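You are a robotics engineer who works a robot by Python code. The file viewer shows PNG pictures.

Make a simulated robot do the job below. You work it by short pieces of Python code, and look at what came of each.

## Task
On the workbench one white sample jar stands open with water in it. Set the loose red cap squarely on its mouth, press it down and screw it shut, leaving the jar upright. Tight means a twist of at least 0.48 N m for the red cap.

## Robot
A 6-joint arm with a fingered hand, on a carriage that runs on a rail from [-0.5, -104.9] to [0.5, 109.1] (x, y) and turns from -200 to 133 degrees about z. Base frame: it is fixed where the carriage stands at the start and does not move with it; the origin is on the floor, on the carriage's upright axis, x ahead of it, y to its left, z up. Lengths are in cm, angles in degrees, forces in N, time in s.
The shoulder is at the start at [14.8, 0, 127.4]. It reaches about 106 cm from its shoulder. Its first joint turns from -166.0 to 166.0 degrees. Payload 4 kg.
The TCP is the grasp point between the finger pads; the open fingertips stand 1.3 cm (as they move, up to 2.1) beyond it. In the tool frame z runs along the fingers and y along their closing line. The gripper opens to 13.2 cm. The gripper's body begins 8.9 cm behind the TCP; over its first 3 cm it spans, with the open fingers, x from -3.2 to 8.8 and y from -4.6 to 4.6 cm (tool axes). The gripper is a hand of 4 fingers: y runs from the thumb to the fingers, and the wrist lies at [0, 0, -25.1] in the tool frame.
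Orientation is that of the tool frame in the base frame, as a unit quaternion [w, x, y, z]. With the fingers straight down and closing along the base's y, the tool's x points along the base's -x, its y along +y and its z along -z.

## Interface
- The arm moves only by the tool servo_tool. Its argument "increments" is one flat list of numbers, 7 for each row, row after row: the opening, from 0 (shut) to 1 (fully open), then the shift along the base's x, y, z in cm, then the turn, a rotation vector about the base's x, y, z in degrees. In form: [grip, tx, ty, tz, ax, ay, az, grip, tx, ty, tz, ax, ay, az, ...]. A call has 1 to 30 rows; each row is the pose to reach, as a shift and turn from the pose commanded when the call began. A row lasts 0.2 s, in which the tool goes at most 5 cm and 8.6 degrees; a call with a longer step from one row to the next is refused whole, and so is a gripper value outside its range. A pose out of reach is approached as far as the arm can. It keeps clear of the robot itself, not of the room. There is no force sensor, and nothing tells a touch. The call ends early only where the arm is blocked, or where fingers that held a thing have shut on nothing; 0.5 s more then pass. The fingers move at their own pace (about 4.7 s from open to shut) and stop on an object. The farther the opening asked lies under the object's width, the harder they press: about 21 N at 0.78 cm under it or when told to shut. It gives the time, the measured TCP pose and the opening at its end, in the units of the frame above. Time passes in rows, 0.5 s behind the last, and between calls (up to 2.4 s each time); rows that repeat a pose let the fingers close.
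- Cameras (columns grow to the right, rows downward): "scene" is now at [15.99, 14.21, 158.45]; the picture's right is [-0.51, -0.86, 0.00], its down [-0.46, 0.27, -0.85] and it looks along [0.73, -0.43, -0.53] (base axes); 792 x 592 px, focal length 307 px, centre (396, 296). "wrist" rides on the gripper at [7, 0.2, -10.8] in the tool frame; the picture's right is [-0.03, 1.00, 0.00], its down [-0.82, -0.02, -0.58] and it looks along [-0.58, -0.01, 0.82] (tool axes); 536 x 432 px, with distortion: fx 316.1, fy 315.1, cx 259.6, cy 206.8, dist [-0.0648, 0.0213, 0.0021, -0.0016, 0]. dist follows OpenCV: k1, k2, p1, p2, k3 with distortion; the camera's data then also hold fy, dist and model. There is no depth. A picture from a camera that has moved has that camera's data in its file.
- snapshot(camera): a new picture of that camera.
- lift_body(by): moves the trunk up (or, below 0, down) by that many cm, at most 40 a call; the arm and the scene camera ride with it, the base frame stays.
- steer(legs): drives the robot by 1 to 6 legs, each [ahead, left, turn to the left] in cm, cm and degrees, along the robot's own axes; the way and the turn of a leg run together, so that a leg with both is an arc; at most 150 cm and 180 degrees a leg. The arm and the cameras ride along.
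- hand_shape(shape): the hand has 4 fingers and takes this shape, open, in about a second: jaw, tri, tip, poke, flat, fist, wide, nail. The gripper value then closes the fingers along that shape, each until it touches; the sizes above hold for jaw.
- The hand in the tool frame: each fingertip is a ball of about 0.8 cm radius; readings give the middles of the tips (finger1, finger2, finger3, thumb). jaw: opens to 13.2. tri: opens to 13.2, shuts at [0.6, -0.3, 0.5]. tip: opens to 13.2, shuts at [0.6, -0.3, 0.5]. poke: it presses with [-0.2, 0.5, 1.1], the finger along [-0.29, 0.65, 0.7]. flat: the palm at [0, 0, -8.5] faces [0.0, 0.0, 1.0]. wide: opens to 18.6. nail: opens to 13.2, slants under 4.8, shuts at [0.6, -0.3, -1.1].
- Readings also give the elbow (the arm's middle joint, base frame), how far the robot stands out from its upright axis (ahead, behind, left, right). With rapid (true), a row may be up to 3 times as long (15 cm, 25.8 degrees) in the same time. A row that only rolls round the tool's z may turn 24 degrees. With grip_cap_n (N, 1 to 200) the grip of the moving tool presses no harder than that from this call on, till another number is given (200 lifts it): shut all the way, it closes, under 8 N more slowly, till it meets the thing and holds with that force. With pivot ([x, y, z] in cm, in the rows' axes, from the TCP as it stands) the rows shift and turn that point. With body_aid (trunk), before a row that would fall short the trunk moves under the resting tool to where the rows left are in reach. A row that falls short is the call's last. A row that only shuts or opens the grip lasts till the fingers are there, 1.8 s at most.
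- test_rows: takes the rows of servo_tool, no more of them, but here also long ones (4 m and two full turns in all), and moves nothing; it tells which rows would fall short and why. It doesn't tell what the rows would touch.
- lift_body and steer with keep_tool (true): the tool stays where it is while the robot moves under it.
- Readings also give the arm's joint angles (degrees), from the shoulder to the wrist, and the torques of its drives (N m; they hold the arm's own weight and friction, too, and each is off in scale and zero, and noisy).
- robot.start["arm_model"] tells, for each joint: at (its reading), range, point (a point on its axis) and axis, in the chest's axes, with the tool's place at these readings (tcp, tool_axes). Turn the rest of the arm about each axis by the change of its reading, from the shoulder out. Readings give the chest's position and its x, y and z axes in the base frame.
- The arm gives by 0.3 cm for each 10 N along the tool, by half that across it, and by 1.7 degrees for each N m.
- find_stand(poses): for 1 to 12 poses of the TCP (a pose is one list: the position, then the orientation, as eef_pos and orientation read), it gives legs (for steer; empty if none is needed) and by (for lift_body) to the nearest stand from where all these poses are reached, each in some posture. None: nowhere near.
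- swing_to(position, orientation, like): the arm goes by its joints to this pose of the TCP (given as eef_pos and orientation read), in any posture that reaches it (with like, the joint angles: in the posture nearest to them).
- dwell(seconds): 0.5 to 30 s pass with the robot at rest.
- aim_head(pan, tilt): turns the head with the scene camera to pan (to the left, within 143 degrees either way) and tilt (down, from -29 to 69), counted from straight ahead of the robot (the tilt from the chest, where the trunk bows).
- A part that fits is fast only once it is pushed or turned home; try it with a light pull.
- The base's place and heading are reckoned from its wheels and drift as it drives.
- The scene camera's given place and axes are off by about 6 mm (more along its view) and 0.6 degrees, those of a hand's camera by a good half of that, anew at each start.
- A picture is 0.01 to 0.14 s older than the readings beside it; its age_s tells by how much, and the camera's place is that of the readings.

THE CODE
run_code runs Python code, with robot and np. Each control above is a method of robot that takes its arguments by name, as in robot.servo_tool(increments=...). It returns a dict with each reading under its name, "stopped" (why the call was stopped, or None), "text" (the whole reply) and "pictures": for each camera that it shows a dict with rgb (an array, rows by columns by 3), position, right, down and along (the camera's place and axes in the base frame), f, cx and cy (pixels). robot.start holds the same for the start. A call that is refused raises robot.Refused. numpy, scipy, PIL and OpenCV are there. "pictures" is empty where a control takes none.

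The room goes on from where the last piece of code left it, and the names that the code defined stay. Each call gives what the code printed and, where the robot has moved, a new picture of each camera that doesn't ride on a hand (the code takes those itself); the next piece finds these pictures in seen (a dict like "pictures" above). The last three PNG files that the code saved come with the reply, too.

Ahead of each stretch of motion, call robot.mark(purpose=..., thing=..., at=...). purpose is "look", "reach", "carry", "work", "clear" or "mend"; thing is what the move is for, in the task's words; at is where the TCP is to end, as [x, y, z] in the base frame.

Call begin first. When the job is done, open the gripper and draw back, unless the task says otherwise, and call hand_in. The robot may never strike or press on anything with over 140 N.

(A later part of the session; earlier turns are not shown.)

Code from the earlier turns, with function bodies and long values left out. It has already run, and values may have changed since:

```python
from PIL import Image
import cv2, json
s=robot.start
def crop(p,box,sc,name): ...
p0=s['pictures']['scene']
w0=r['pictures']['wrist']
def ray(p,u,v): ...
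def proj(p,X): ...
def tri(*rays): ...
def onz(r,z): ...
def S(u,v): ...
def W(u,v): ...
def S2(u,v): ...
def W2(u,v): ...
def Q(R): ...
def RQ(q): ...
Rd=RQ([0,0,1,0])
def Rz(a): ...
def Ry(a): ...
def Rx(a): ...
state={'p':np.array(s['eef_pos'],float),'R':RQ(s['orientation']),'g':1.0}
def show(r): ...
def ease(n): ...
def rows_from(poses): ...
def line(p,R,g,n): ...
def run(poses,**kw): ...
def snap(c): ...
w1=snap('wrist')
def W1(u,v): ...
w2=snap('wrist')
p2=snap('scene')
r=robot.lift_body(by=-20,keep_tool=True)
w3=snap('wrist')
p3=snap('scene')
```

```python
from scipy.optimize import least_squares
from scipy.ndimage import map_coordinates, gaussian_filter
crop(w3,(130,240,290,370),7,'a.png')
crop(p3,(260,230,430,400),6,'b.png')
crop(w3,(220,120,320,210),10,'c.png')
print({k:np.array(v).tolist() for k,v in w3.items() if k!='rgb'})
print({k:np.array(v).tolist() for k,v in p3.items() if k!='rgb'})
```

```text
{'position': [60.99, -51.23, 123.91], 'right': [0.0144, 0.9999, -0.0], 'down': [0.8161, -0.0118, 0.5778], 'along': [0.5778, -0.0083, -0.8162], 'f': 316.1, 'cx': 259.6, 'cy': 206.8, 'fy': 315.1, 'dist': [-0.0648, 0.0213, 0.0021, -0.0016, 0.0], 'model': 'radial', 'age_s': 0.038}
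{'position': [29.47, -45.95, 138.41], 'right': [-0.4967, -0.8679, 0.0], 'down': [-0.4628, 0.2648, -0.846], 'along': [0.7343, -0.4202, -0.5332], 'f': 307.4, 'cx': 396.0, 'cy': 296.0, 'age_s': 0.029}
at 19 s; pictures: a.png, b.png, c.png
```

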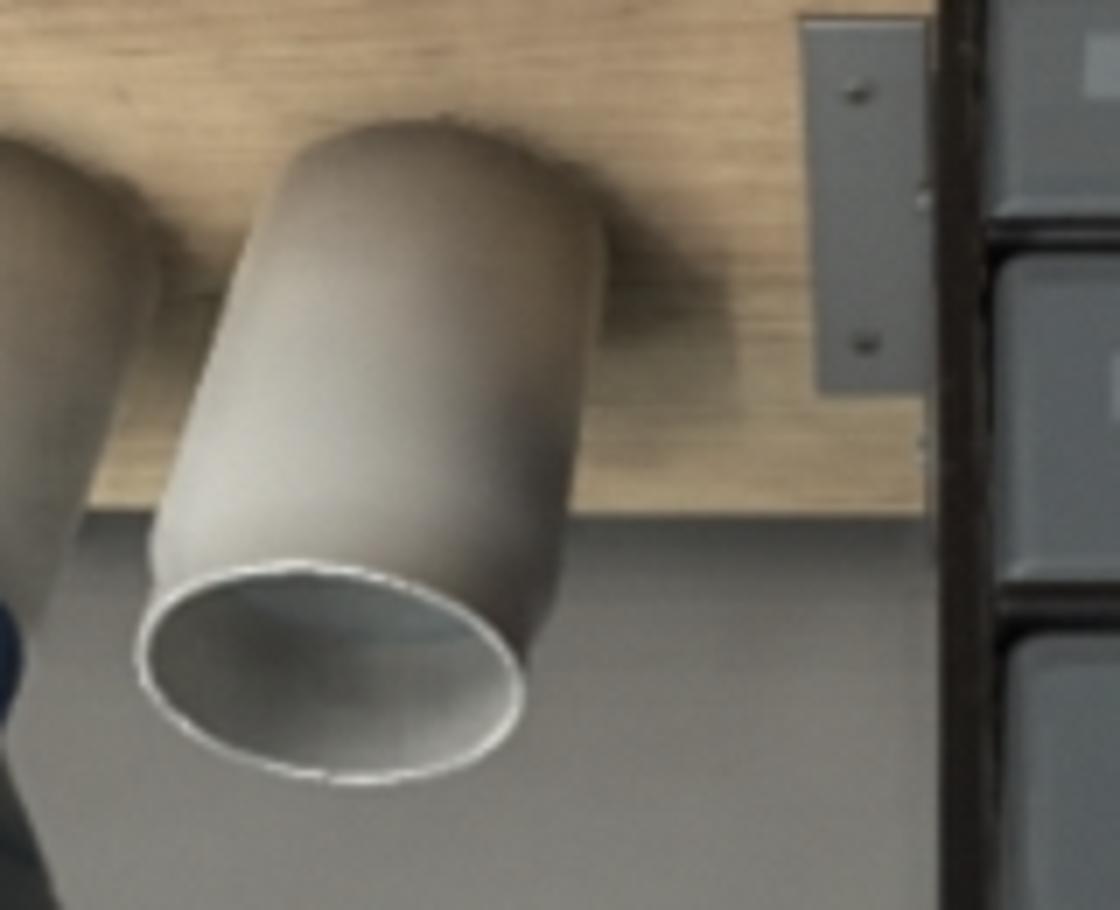

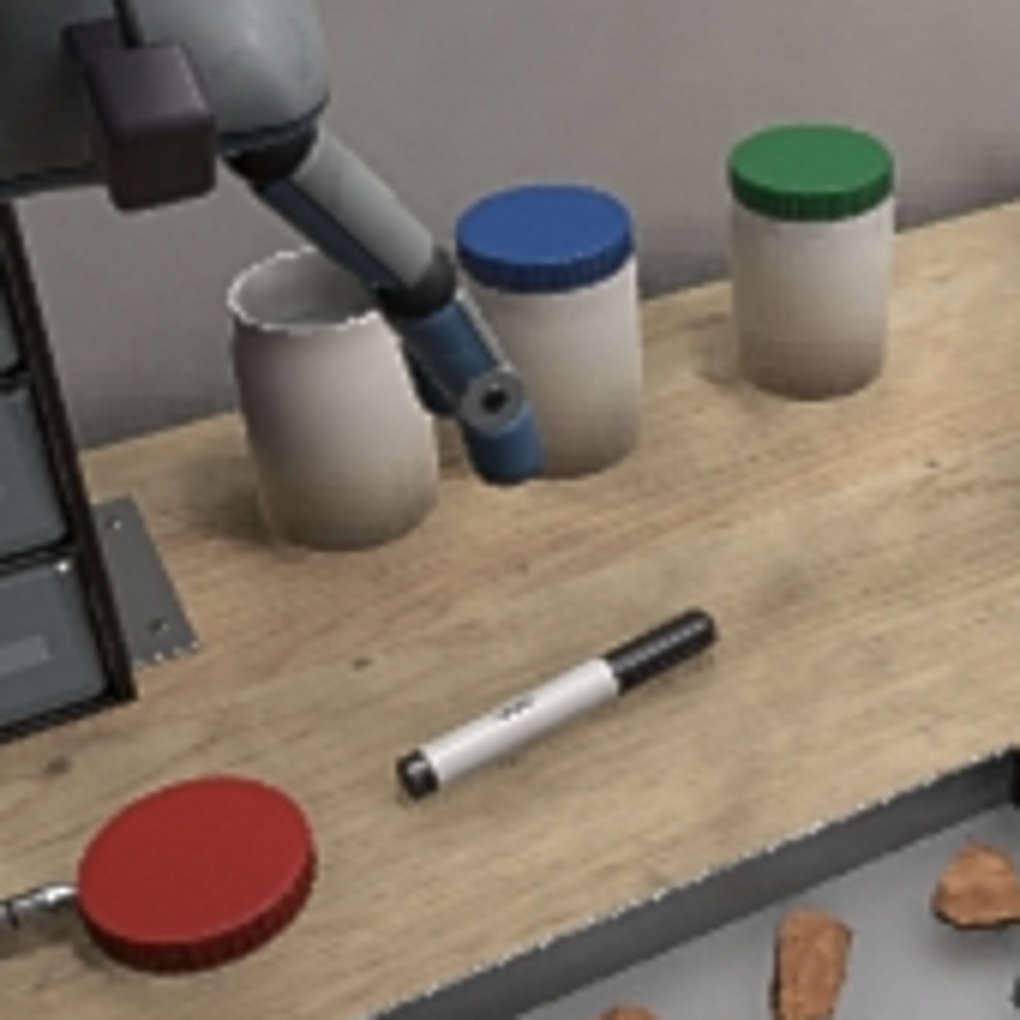

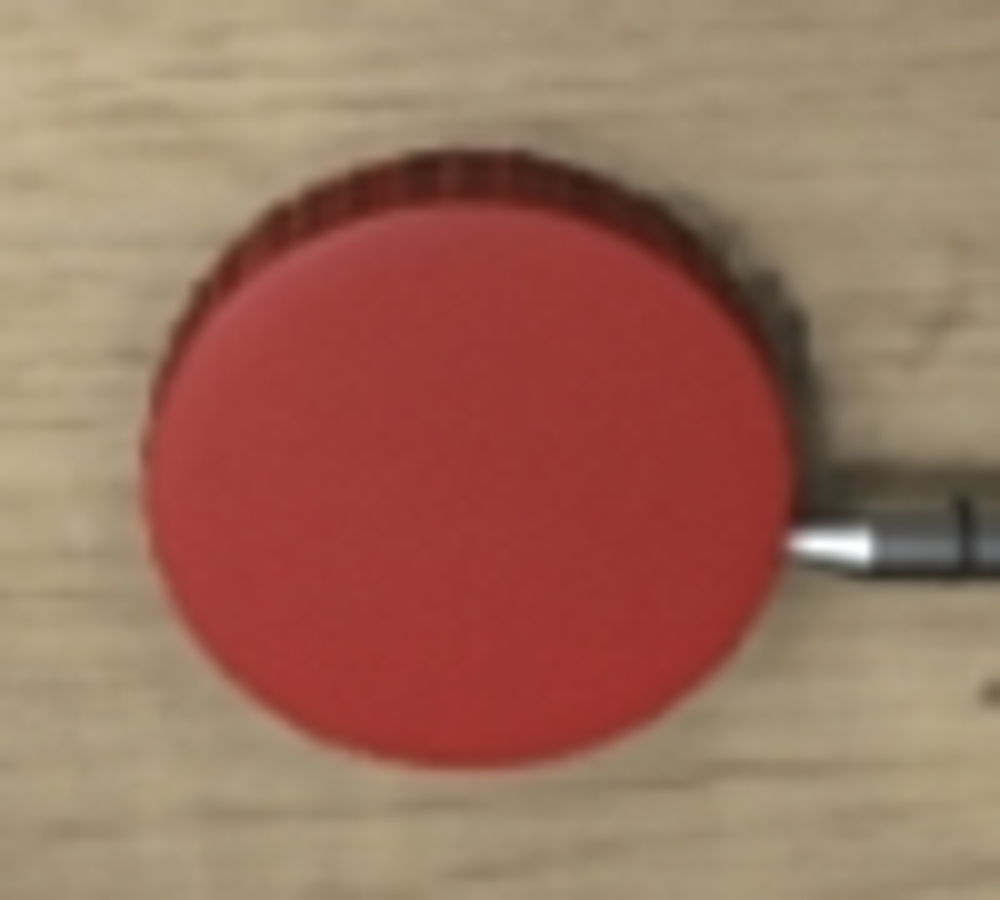

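```python
def circ(c,r,n=90,a0=0,a1=360):
    a=np.radians(np.linspace(a0,a1,n,endpoint=False)); return np.stack([c[0]+r*np.cos(a),c[1]+r*np.sin(a),np.full(n,c[2])],1)
def edges(p,chan,c,r,mode='fall',w=4,n=90,a0=0,a1=360):
    uv=proj(p,circ(c,r,n,a0,a1)); t=proj(p,circ(c,r,n,a0+.5,a1+.5))-uv
    nn=np.stack([t[:,1],-t[:,0]],1); nn/=np.linalg.norm(nn,axis=1)[:,None]
    nn*=np.sign(((uv-proj(p,c))*nn).sum(1))[:,None]
    ss=np.arange(-w,w+.01,.1); out=[]
    for q,m in zip(uv,nn):
        pts=q+ss[:,None]*m
        v=map_coordinates(chan,[pts[:,1],pts[:,0]],order=3,mode='nearest',prefilter=False)
        sc=-np.gradient(v) if mode=='fall' else (np.gradient(v) if mode=='rise' else -np.gradient(np.gradient(v)))
        out.append(pts[np.argmax(sc)])
    return np.array(out)
def fitc(p,uv,z):
    X=np.array([onz(ray(p,*q),z) for q in uv])[:,:2]
    f=least_squares(lambda a:np.linalg.norm(X-a[:2],axis=1)-a[2],[*X.mean(0),3.5],loss='soft_l1',f_scale=.03)
    return f.x,np.median(np.abs(f.fun))
def red(p):
    a=np.asarray(p['rgb']).astype(float); return a[...,0]-a[...,1]
def gray(p): return np.asarray(p['rgb']).astype(float).mean(2)
def overlay(p,curves,box,sc,name,pts=()):
    im=np.array(Image.fromarray(np.asarray(p['rgb']).astype(np.uint8)).crop(box).resize(((box[2]-box[0])*sc,(box[3]-box[1])*sc),Image.BICUBIC))
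    for X in curves:
        for u,v in proj(p,X): cv2.circle(im,(int(round((u+.5-box[0])*sc-.5)),int(round((v+.5-box[1])*sc-.5))),1,(0,255,0),-1)
    for u,v in pts: cv2.circle(im,(int(round((u+.5-box[0])*sc-.5)),int(round((v+.5-box[1])*sc-.5))),1,(255,255,0),-1)
    Image.fromarray(im).save(name)
capE={}
for nm,p,c in (('w0',w0,(479/2,636/2)),('w1',w1,(547/2,337/2)),('w3',w3,(266.5,168)),('p3',p3,(260+196/6,230+858/6)),('p2',p2,(291,393)),('p0',p0,(460.5,324.4))):
    c=onz(ray(p,*c),91.55); rr=3.75
    for it in range(2):
        uv=edges(p,red(p),c,rr,w=2); f,e=fitc(p,uv,91.55); c=[f[0],f[1],91.55]; rr=f[2]
    capE[nm]=uv; print(nm,f,e)
rimE={}
for nm,p,c in (('w1',w1,(370/2,676/2)),('w3',w3,(130+331/7,240+673/7))):
    c=onz(ray(p,*c),101); rr=3.4
    for it in range(2):
        uv=edges(p,gray(p),c,rr,'ridge',w=3); f,e=fitc(p,uv,101); c=[f[0],f[1],101]; rr=f[2]
    rimE[nm]=uv
    for z in (100.5,101,101.5): print(nm,z,fitc(p,uv,z))
A=lambda u,v:(130+(u+.5)/7-.5,240+(v+.5)/7-.5)
foot=[A(*q) for q in ((292,165),(320,143),(360,127),(400,120),(450,123),(500,137),(550,163),(585,195),(606,240))]
print('foot',fitc(w3,foot,90.05))
print('wall',onz(ray(w3,*A(750,515)),90.05))
B=lambda u,v:(260+(u+.5)/6-.5,230+(v+.5)/6-.5)
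print(tri(ray(w3,*A(857,92)),ray(p3,*B(158,627))),tri(ray(w3,409/2,440/2),ray(p3,*B(360,664))))
```

```text
w0 [ 78.33 -50.8    3.72] 0.022716146913157598
w1 [ 78.38 -50.66   3.74] 0.014916461205574993
w3 [ 78.6  -50.7    3.76] 0.011609506807764403
p3 [ 79.14 -49.78   3.82] 0.026135714798475096
p2 [ 79.23 -49.55   3.81] 0.031290875096862125
p0 [ 79.75 -49.94   3.79] 0.034866506560704114
w1 100.5 (array([ 97.73, -62.45,   3.45]), np.float64(0.01936213879835713))
w1 101 (array([ 96.93, -62.22,   3.37]), np.float64(0.018981505837935675))
w1 101.5 (array([ 96.14, -61.99,   3.3 ]), np.float64(0.018600713726399265))
w3 100.5 (array([ 98.11, -62.55,   3.47]), np.float64(0.02204363840582002))
w3 101 (array([ 97.31, -62.31,   3.39]), np.float64(0.021581176438617566))
w3 101.5 (array([ 96.52, -62.07,   3.32]), np.float64(0.02111896994594198))
foot (array([ 97.67, -62.26,   3.75]), np.float64(0.01831995976953671))
wall [107.59 -55.87  90.05]
(array([ 91.79, -52.14,  91.73]), [0.608903655581204, 0.6089036555812124]) (array([ 85.33, -58.12,  92.23]), [0.4303072324658743, 0.43030723246585834])
at 19 s; pictures: none, as the robot has not moved
```

```python
state['p']=np.array(r['eef_pos'],float); state['R']=RQ(r['orientation'])
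r3=r
robot.mark(purpose='reach',thing='red cap',at=[78.6,-50.7,91.6])
P=line([78.6,-50.7,96],Rz(75)*Rd,0.66,15)
print(robot.test_rows(increments=rows_from(P))['text'])
r=run(P); r4=r
print(r['fingertips'])
w4=snap('wrist'); p4=snap('scene')
crop(w4,(0,0,536,432),2,'w.png')
crop(p4,(200,200,430,420),5,'b.png')
```

```text
every row is in reach
fingertips at the last pose, as now bent (base frame): [[70.9, -50.6, 95.4], [71.9, -47.1, 95.4], [86.2, -50.9, 95.4], [85.2, -54.4, 95.4]]
t 22.2 pos [78.54, -50.8, 95.9] yaw/ry/rx [74.89  0.16  0.02] w 8.46 stop None
   q [-10.0, 24.4, 0.0, 109.7, 0.2, 46.1, -154.4] tau [-1.62, -20.59, -0.93, -8.33, -0.05, 0.07, -0.26]
[[1.79, 5.14, 0.51], [-1.8, 5.14, 0.53], [-1.83, -5.09, 0.5], [1.82, -5.21, 0.49]]
at 22 s; pictures: scene, w.png, b.png
```

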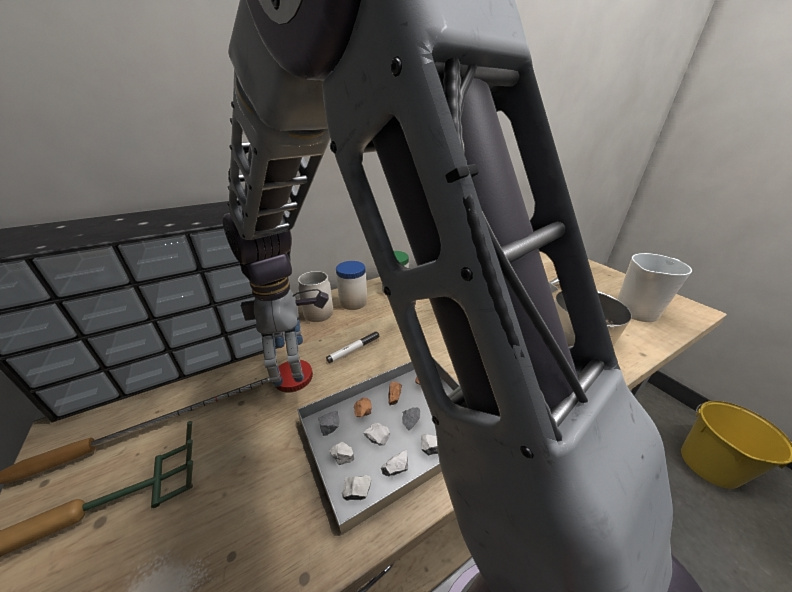

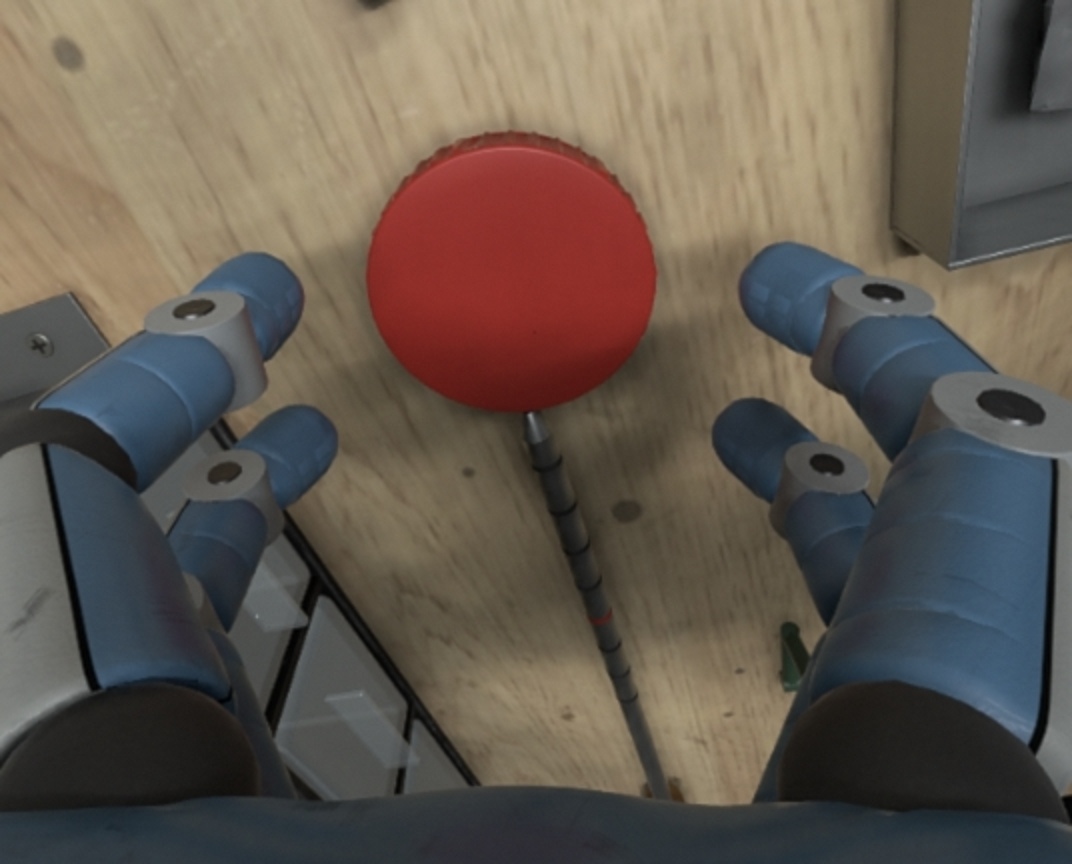

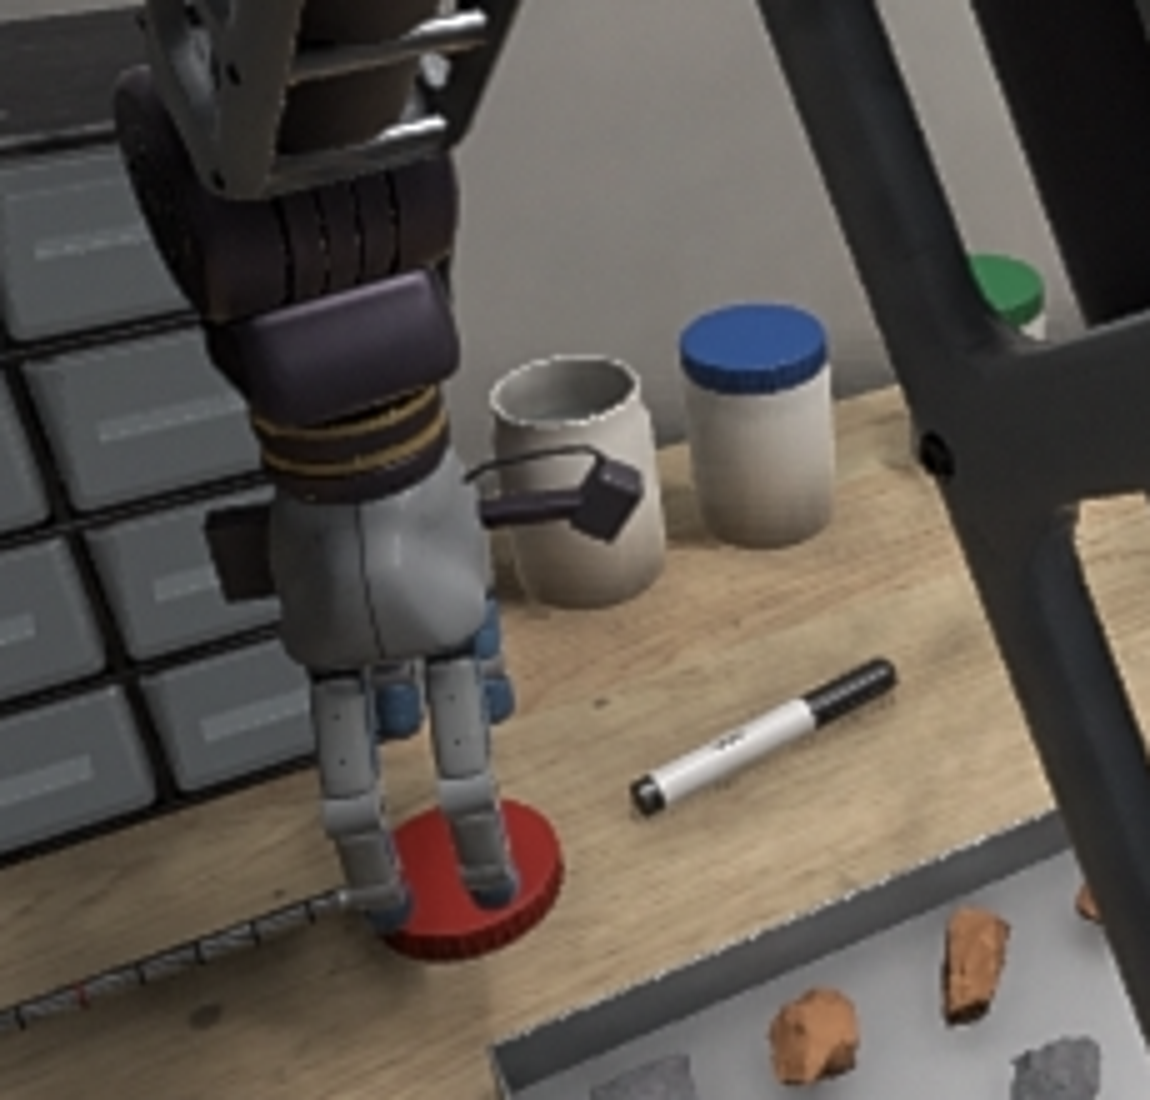

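```python
c=[78.6,-50.7,91.55]; rr=3.75
for it in range(3):
    uv=edges(w4,red(w4),c,rr,w=5 if it==0 else 3,a0=-15,a1=165); f,e=fitc(w4,uv,91.55); c=[f[0],f[1],91.55]; rr=f[2]
capE['w4']=uv; print(f,e)
def topview(p,z,x0,x1,y0,y1,res=0.05):
    xs=np.arange(x0,x1,res); ys=np.arange(y0,y1,res)
    XX,YY=np.meshgrid(xs,ys,indexing='ij')
    uv=proj(p,np.stack([XX.ravel(),YY.ravel(),np.full(XX.size,z)],1)).astype(np.float32)
    return cv2.remap(np.asarray(p['rgb']).astype(np.uint8),uv[:,0].reshape(XX.shape),uv[:,1].reshape(XX.shape),cv2.INTER_CUBIC)
bx=(68,98,-62,-34)
T3=topview(w3,90.05,*bx); T4=topview(w4,90.05,*bx)
Image.fromarray(np.hstack([T3,T4])).save('a.png')
def tool2base(r,X): return np.array(r['eef_pos'])+RQ(r['orientation']).apply(X)
def ballout(p,C,rad,n=40):
    d=C-np.array(p['position']); d/=np.linalg.norm(d); a=np.cross(d,[0,0,1.]); a/=np.linalg.norm(a); b=np.cross(d,a)
    t=np.linspace(0,2*np.pi,n)[:,None]; return C+rad*(a*np.cos(t)+b*np.sin(t))
overlay(w4,[ballout(w4,tool2base(r4,t),0.8) for t in r4['fingertips']]+[circ(c,rr),circ([c[0],c[1],90.05],rr)],(80,40,460,280),3,'w.png',uv)
```

```text
[ 78.65 -50.82   3.74] 0.005347813856856121
at 22 s; pictures: a.png, w.png
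```

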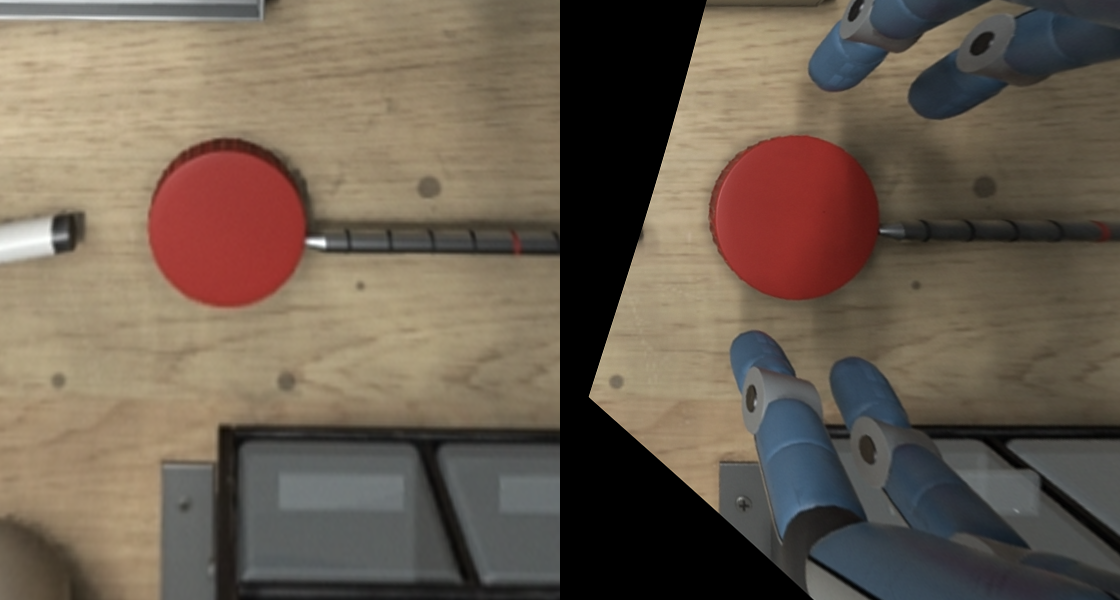

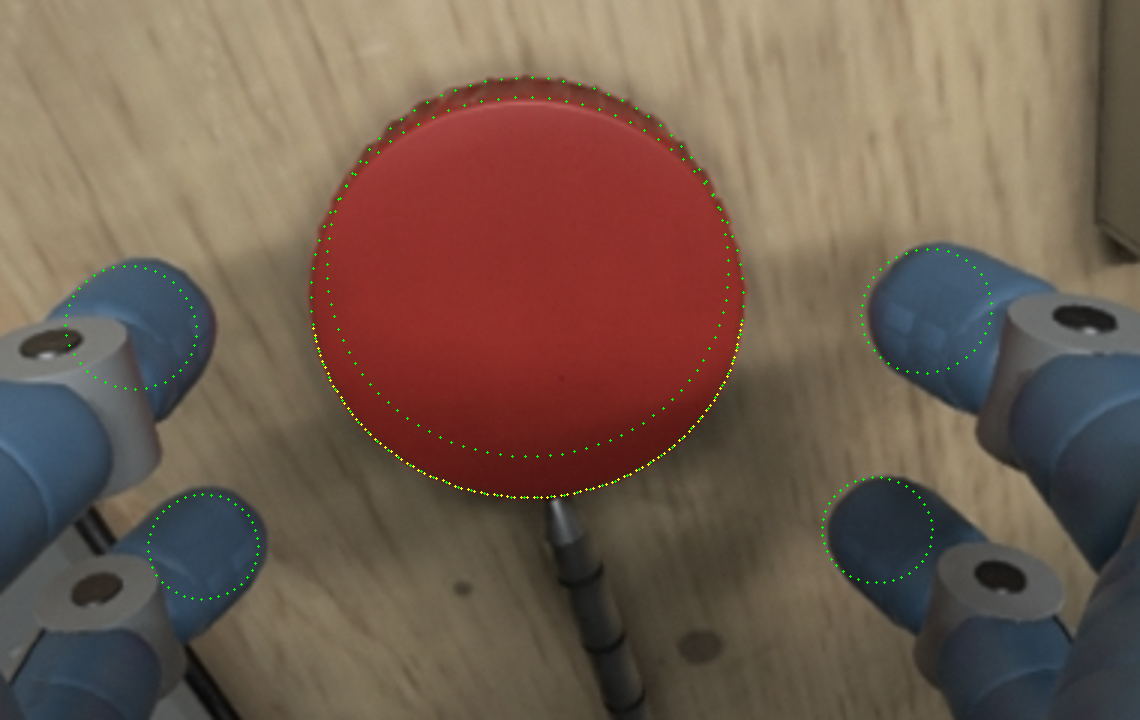

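```python
robot.mark(purpose='reach',thing='red cap',at=[78.75,-50.75,91.5])
R75=Rz(75)*Rd
pg=np.array([78.8,-50.72,91.56])
P=line(pg,R75,0.60,5)
r=run(P); r5=r
w5=snap('wrist'); p5=snap('scene')
c=[78.65,-50.8,91.55]; rr=3.75
for it in range(3):
    uv=edges(w5,red(w5),c,rr,w=5 if it==0 else 3,a0=25,a1=125); uv=np.vstack([uv,edges(w5,red(w5),c,rr,w=5 if it==0 else 3,a0=205,a1=305)]); f,e=fitc(w5,uv,91.55); c=[f[0],f[1],91.55]; rr=f[2]
capE['w5']=uv; print(f,e, r['fingertips'])
overlay(w5,[ballout(w5,tool2base(r5,t),0.8) for t in r5['fingertips']]+[circ(c,rr),circ([c[0],c[1],90.05],rr)],(80,60,460,320),3,'w.png',uv)
crop(p5,(240,320,340,410),10,'b.png')
```

```text
t 23.7 pos [78.82, -50.66, 91.51] yaw/ry/rx [75.05  0.16  0.02] w 7.81 stop None
   q [-10.0, 28.6, 0.0, 111.1, 0.1, 40.6, -154.4] tau [-1.29, -22.19, -1.04, -6.45, -0.09, 0.03, -0.12]
[ 78.64 -51.     3.71] 0.00667668774122121 [[1.77, 4.7, 0.57], [-1.89, 4.7, 0.49], [-1.84, -4.83, 0.49], [1.78, -4.77, 0.43]]
at 24 s; pictures: scene, w.png, b.png
```

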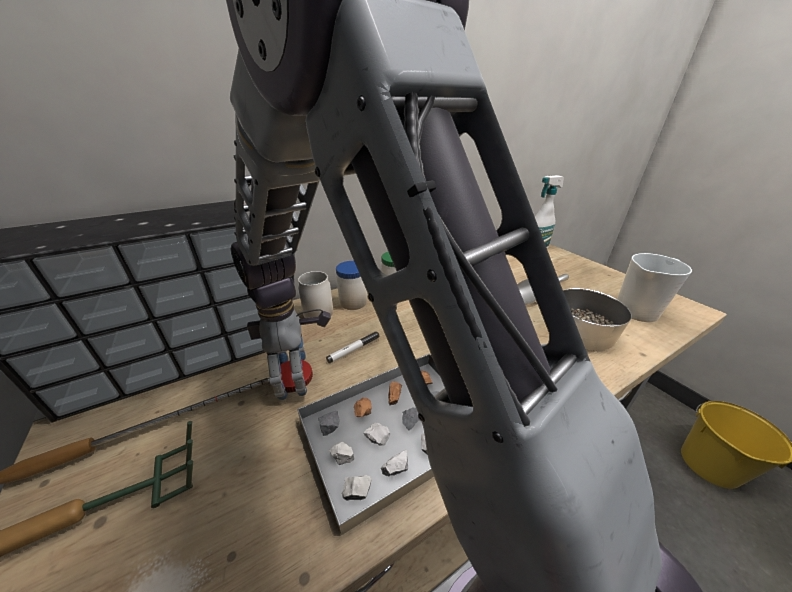

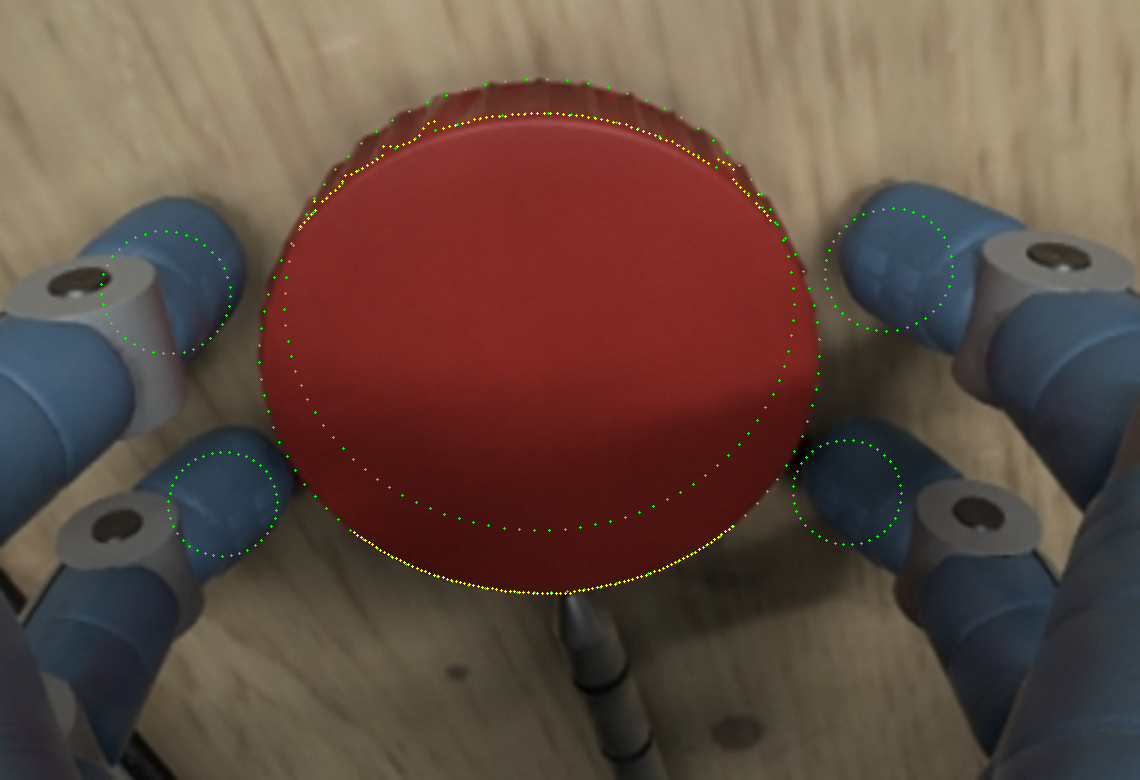

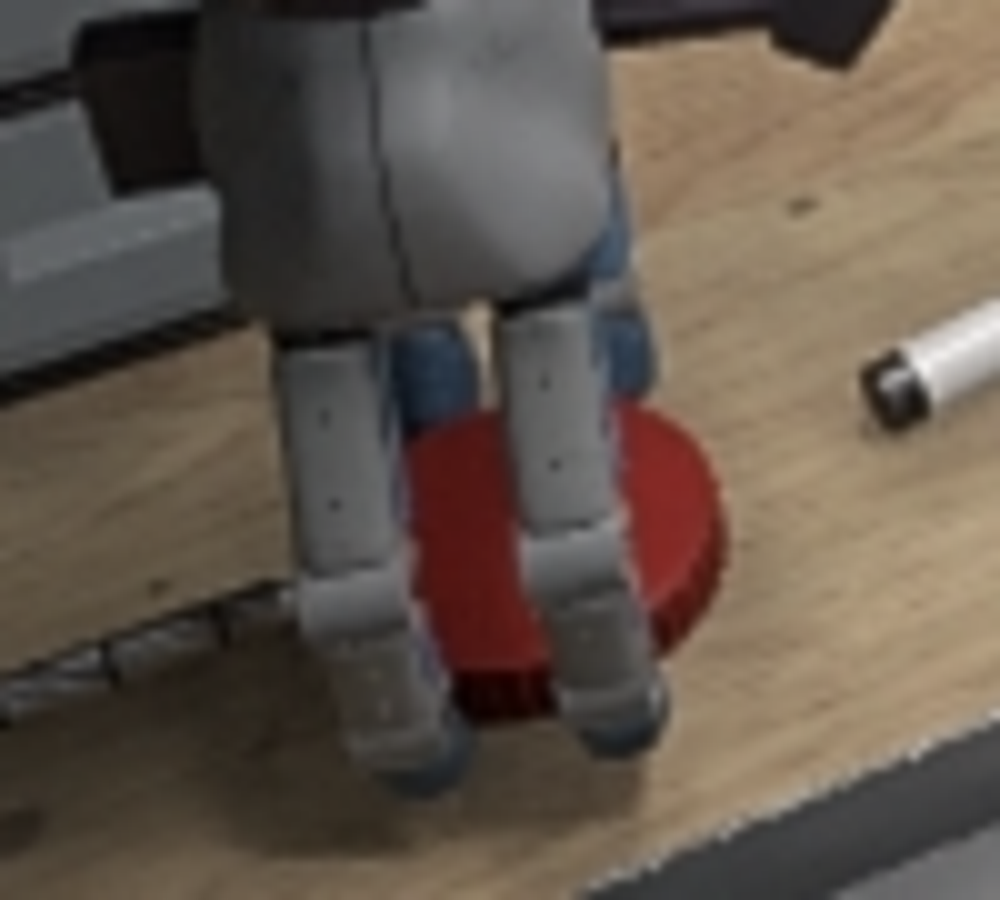

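```python
def camtool(p,r):
    R=RQ(r['orientation']); return R.inv().apply(np.array(p['position'])-r['eef_pos']), R.inv().apply(np.array([p['right'],p['down'],p['along']]))
np.set_printoptions(precision=3,suppress=True)
for p,rr_ in ((w0,s),(w3,r3),(w4,r4),(w5,r5)): print(camtool(p,rr_))
rs=robot.snapshot(camera='wrist'); print(rs['text']); print(rs.keys())
print(w5['position'],rs['pictures']['wrist']['position'])
```

```text
(array([  6.91,   0.16, -10.85]), array([[-0.026,  1.   ,  0.001],
       [-0.816, -0.021, -0.578],
       [-0.578, -0.016,  0.816]]))
(array([  6.917,   0.132, -10.724]), array([[-0.026,  1.   , -0.002],
       [-0.817, -0.023, -0.576],
       [-0.576, -0.014,  0.817]]))
(array([  6.907,   0.238, -10.847]), array([[-0.025,  1.   , -0.001],
       [-0.816, -0.021, -0.578],
       [-0.578, -0.013,  0.816]]))
(array([  7.156,   0.263, -10.777]), array([[-0.028,  1.   , -0.002],
       [-0.816, -0.024, -0.578],
       [-0.577, -0.015,  0.816]]))
taken
dict_keys(['stopped', 'text', 'taken', 'pictures'])
[ 76.75 -57.51 102.29] [ 76.75 -57.51 102.29]
at 24 s; pictures: none, as the robot has not moved
```

```python
robot.mark(purpose='reach',thing='red cap',at=[78.75,-50.75,91.5])
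G=0.40
r=run([(G,state['p'],state['R'])]); r6=r
print(r['text'])
w6=snap('wrist'); p6=snap('scene')
# nominal camera in the tool frame
Ct=np.array([6.98,0.2,-10.8]); At=np.array([[-0.0265,0.9997,-0.0007],[-0.8160,-0.0222,-0.5777],[-0.5775,-0.0147,0.8163]])
def toolcam(p):
    q=dict(p); q['position']=Ct; q['right'],q['down'],q['along']=At; return q
t6=toolcam(w6)
c=[0.2,0.1,-0.05]; rr=3.72
for it in range(3):
    uv=np.vstack([edges(t6,red(t6),c,rr,w=5 if it==0 else 2,a0=a,a1=a+100) for a in (-50,130)]); f,e=fitc(t6,uv,-0.05); c=[f[0],f[1],-0.05]; rr=f[2]
print(f,e); capE['w6']=uv
overlay(t6,[ballout(t6,np.array(t),0.8) for t in r6['fingertips']]+[circ(c,rr),circ([c[0],c[1],1.45],rr)],(80,60,460,320),3,'w.png',uv)
crop(p6,(240,320,340,410),10,'b.png')
```

```text
t 25.0 pos [78.71, -50.7, 91.49] yaw/ry/rx [75.05  0.16  0.02] w 6.03 stop None
   q [-10.0, 28.6, 0.0, 111.1, 0.1, 40.5, -154.4] tau [-1.18, -22.67, -1.08, -7.42, -0.1, 0.12, -0.13]
t: 25.0
eef_pos: [78.71, -50.7, 91.49]
orientation: [-0.001, -0.609, 0.793, 0.001]
width: 6.03
shape: jaw
fingertips: [[1.8, 3.9, 0.46], [-1.82, 3.85, 0.54], [-1.78, -3.82, 0.45], [1.89, -3.76, 0.54]]
joint angles: [-10.0, 28.6, 0.0, 111.1, 0.1, 40.5, -154.4]
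joint torques: [-1.18, -22.67, -1.08, -7.42, -0.1, 0.12, -0.13]
elbow: [52.12, -55.55, 142.66]
joints allow a turn about the tool's z of: [320.0, -10.0]
trunk travel left (down, up): [-38.9, 23.9]
robot x, y, heading: [-0.48, -60.62, 0.6]
stands out: [86.5, 30.0, 192.8, 67.6]
chest position: [28.48, -60.17, 107.37]
chest axes: [[0.9999, 0.0114, 0.0], [-0.0114, 0.9999, 0.0], [0.0, 0.0, 1.0]]
head pan, tilt: [-30.4, 32.2]
[0.072 0.131 3.774] 0.0063725581426818945
at 25 s; pictures: scene, w.png, b.png
```

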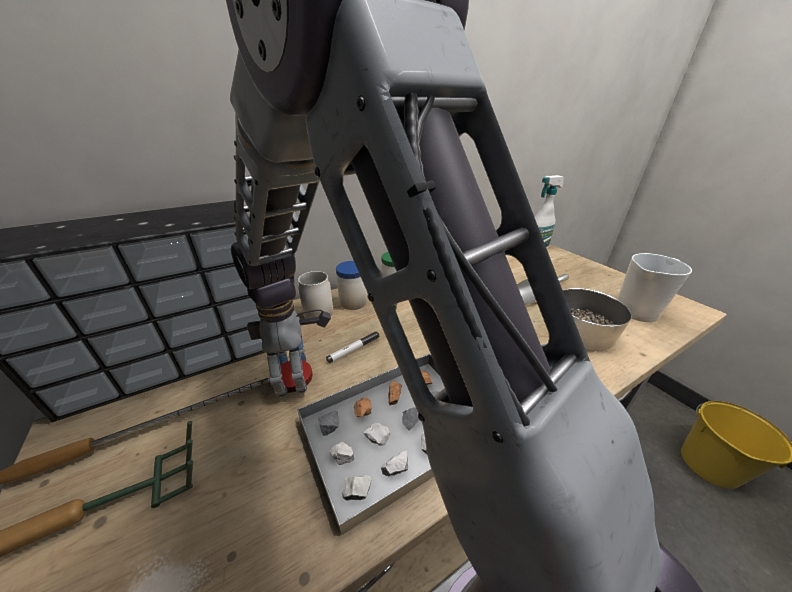

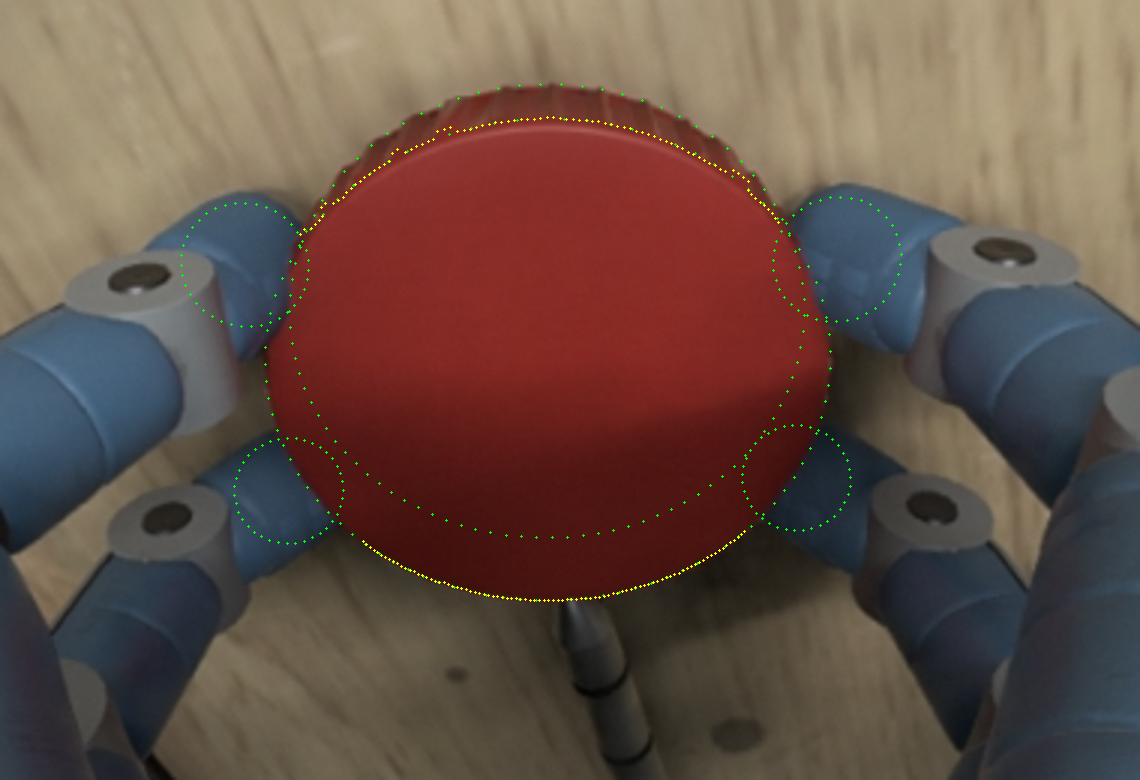

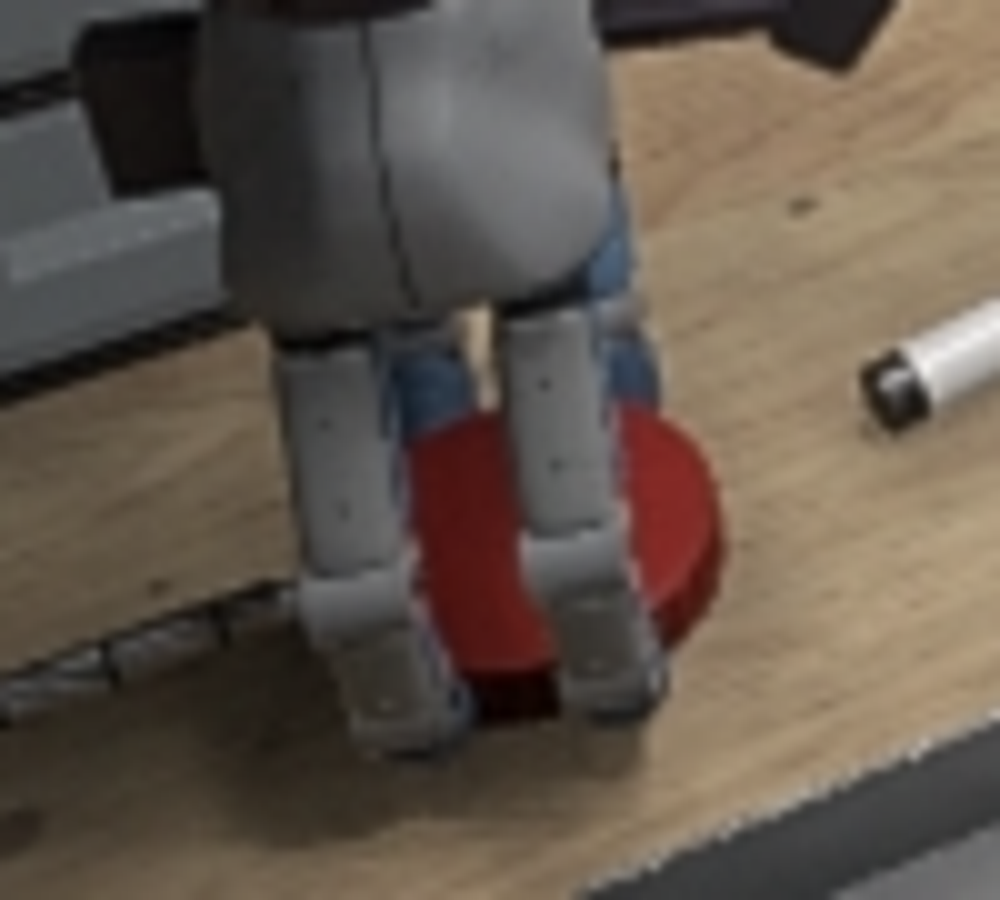

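```python
from scipy.interpolate import PchipInterpolator
def spline(pts,n):
    pts=np.array(pts,float); d=np.r_[0,np.cumsum(np.linalg.norm(np.diff(pts,axis=0),axis=1))]
    return PchipInterpolator(d/d[-1],pts)(ease(n))
G=0.33
hov=[97.7,-62.35,107.3]
n=18
pp=spline([state['p'],state['p']+[0,-0.3,3],[79.3,-55,100.5],[83.5,-61,105.3],[90,-62.35,107.1],hov],n)
P=[(G,p,Rz(75-3*a)*Rd) for p,a in zip(pp,ease(n))]
print(robot.test_rows(increments=rows_from(P))['text'])
robot.mark(purpose='carry',thing='red cap',at=[97.7,-62.35,101.2])
r=run(P); r7=r; print(r['text'])
w7=snap('wrist'); p7=snap('scene')
crop(w7,(0,0,536,432),2,'w.png')
crop(p7,(230,160,400,340),6,'b.png')
```

```text
every row is in reach
fingertips at the last pose, as now bent (base frame): [[93.4, -62.9, 106.7], [94.6, -59.5, 106.7], [101.8, -61.9, 106.7], [100.7, -65.4, 106.7]]
t 29.0 pos [97.65, -62.25, 107.03] yaw/ry/rx [71.86  0.37 -0.27] w 6.03 stop None
   q [2.2, 42.6, 0.0, 59.1, -0.3, 78.6, -163.4] tau [-1.71, -29.45, -1.33, -9.06, -0.08, 0.08, -0.09]
t: 29.0
eef_pos: [97.65, -62.25, 107.03]
orientation: [-0.004, -0.587, 0.81, 0.0]
width: 6.03
shape: jaw
fingertips: [[1.8, 3.9, 0.46], [-1.82, 3.85, 0.54], [-1.78, -3.82, 0.45], [1.89, -3.76, 0.54]]
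joint angles: [2.2, 42.6, 0.0, 59.1, -0.3, 78.6, -163.4]
joint torques: [-1.71, -29.45, -1.33, -9.06, -0.08, 0.08, -0.09]
elbow: [60.27, -61.12, 135.87]
joints allow a turn about the tool's z of: [330.0, 0.0]
trunk travel left (down, up): [-38.9, 23.9]
robot x, y, heading: [-0.48, -60.62, 0.6]
stands out: [105.3, 30.0, 192.8, 67.6]
chest position: [28.48, -60.17, 107.37]
chest axes: [[0.9999, 0.0114, 0.0], [-0.0114, 0.9999, 0.0], [0.0, 0.0, 1.0]]
head pan, tilt: [-30.4, 32.2]
at 29 s; pictures: scene, w.png, b.png
```

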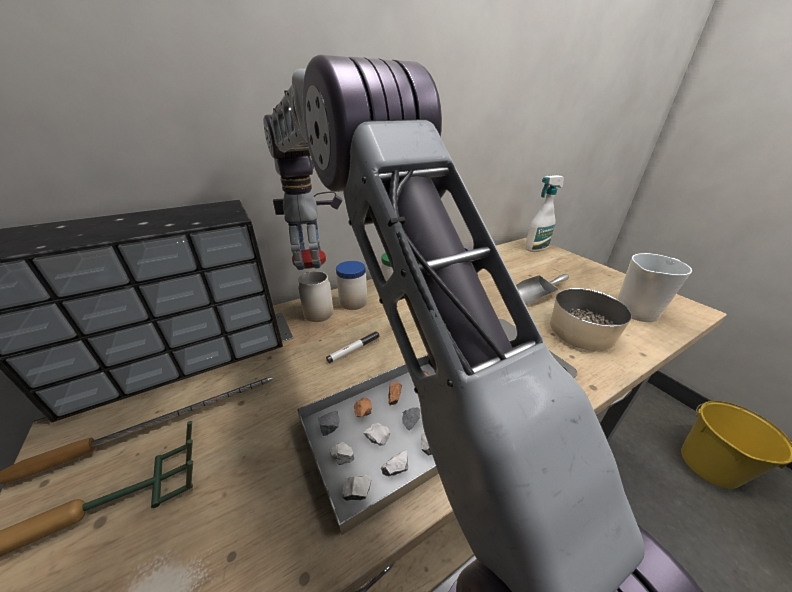

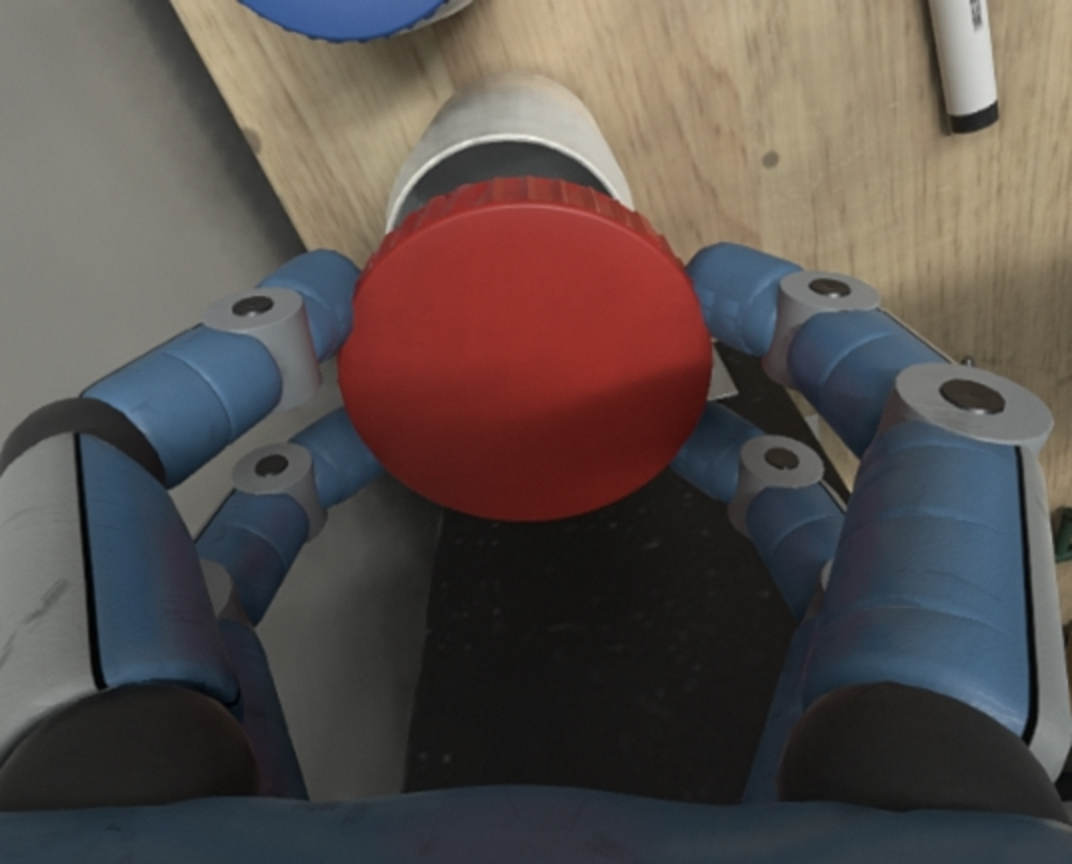

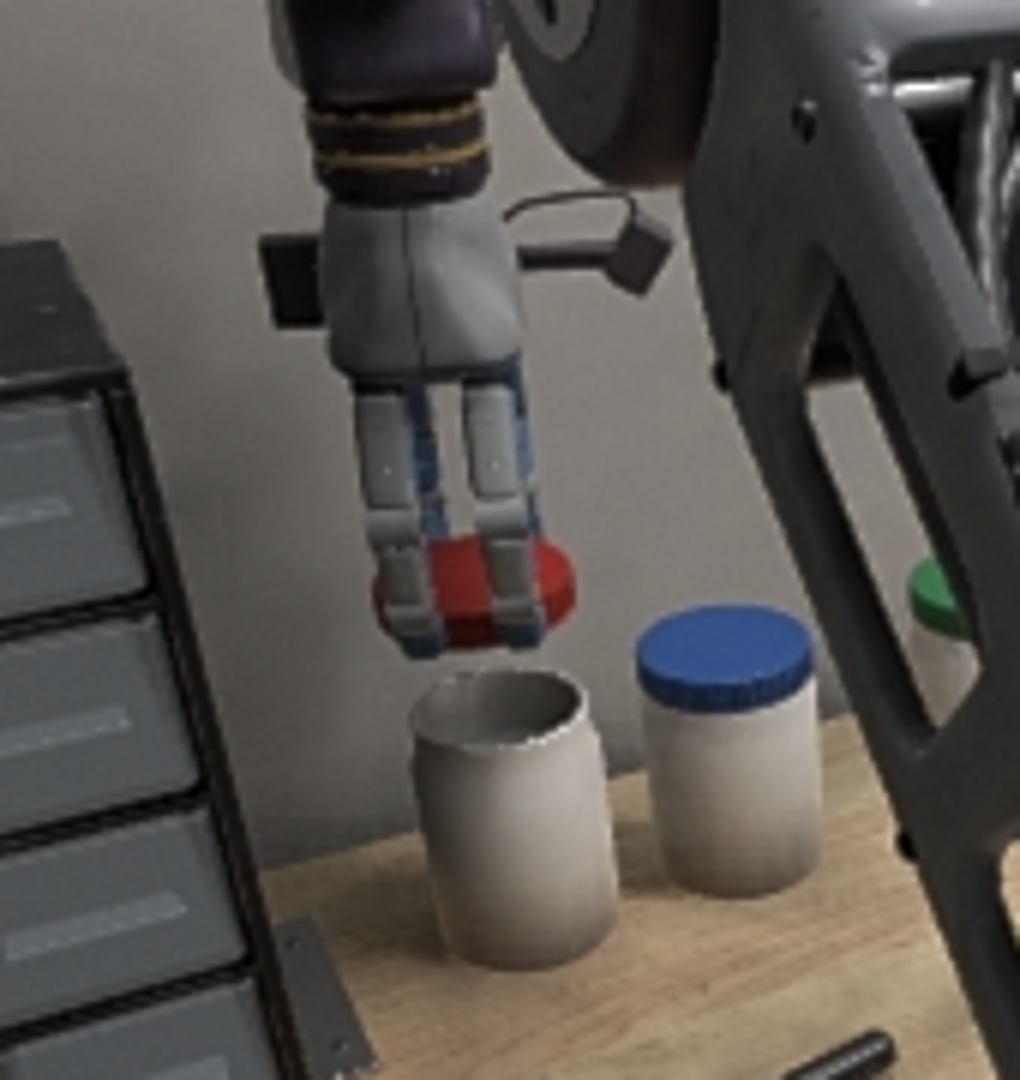

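```python
t7=toolcam(w7)
def capfit(t,z=-0.05,c=(0.07,0.13),rr=3.77):
    c=[c[0],c[1],z]
    for it in range(3):
        uv=np.vstack([edges(t,red(t),c,rr,w=5 if it==0 else 2,a0=a,a1=b) for a,b in ((130,230),(80,100),(260,280))]); f,e=fitc(t,uv,z); c=[f[0],f[1],z]; rr=f[2]
    return f,e,uv
print('cap w6',capfit(t6)[:2]); print('cap w7',capfit(t7)[:2])
print(camtool(w7,r7))
c=[97.6,-62.35,100.8]; rr=3.3
for it in range(3):
    uv=edges(w7,gray(w7),c,rr,'rise',w=6 if it==0 else 2,a0=252-55,a1=252+55); f,e=fitc(w7,uv,100.8); c=[f[0],f[1],100.8]; rr=f[2]
rimE['w7']=uv
for z in (100.4,100.6,100.8,101,101.2):
    print(z,'w7 inner',fitc(w7,uv,z),'w3 mid',fitc(w3,rimE['w3'],z)[0],'tool',fitc(t7,uv,107.15-z)[0])
overlay(w7,[circ(c,rr),circ(c,3.5),circ([c[0],c[1],90],3.75)],(170,20,350,130),6,'w.png',uv)
W7=lambda u,v: ray(w7,(u+.5)/2-.5,(v+.5)/2-.5)
print('bench back edge',onz(W7(170,0),90),onz(W7(303,250),90))
bl=[((u+.5)/2-.5,(v+.5)/2-.5) for u,v in ((240,2),(270,22),(300,35),(340,41),(380,36),(415,21),(443,2))]
print('blue cap',fitc(w7,bl,101.1))
print('knot',onz(W7(770,159),90),onz(ray(w3,409/2-.25,440/2-.25),90),onz(ray(w4,68/2-.25,53/2-.25),90))
print('cab back bottom',onz(W7(716,342),90.3))
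def ony(r,y): o,d=r; return o+d*(y-o[1])/d[1]
print('cab back edge',ony(W7(443,512),-51.1),ony(W7(405,790),-51.1))
```

```text
cap w6 (array([0.054, 0.129, 3.758]), np.float64(0.004377213310134964))
cap w7 (array([0.019, 0.124, 3.754]), np.float64(0.005804410812164873))
(array([  7.023,   0.299, -10.803]), array([[-0.025,  1.   ,  0.003],
       [-0.816, -0.018, -0.578],
       [-0.578, -0.017,  0.816]]))
100.4 w7 inner (array([ 97.81 , -62.382,   3.46 ]), np.float64(0.004602044582777243)) w3 mid [ 98.265 -62.599   3.484] tool [-0.035 -0.265  3.477]
100.6 w7 inner (array([ 97.781, -62.455,   3.42 ]), np.float64(0.0045540531418997166)) w3 mid [ 97.948 -62.502   3.454] tool [ 0.045 -0.259  3.437]
100.8 w7 inner (array([ 97.752, -62.528,   3.381]), np.float64(0.0045059814631671635)) w3 mid [ 97.631 -62.406   3.424] tool [ 0.125 -0.254  3.398]
101 w7 inner (array([ 97.722, -62.601,   3.341]), np.float64(0.0044578284925214096)) w3 mid [ 97.314 -62.309   3.395] tool [ 0.205 -0.249  3.358]
101.2 w7 inner (array([ 97.693, -62.674,   3.301]), np.float64(0.004409592715828081)) w3 mid [ 96.997 -62.212   3.365] tool [ 0.285 -0.243  3.318]
bench back edge [107.738 -72.955  90.   ] [108.016 -62.455  90.   ]
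blue cap (array([ 98.125, -72.629,   3.72 ]), np.float64(0.01077315903738496))
knot [ 87.194 -59.396  90.   ] [ 87.041 -59.106  90.   ] [ 87.081 -59.222  90.   ]
cab back bottom [ 91.01 -51.47  90.3 ]
cab back edge [105.185 -51.1    97.023] [105.175 -51.1   109.073]
at 29 s; pictures: w.png
```

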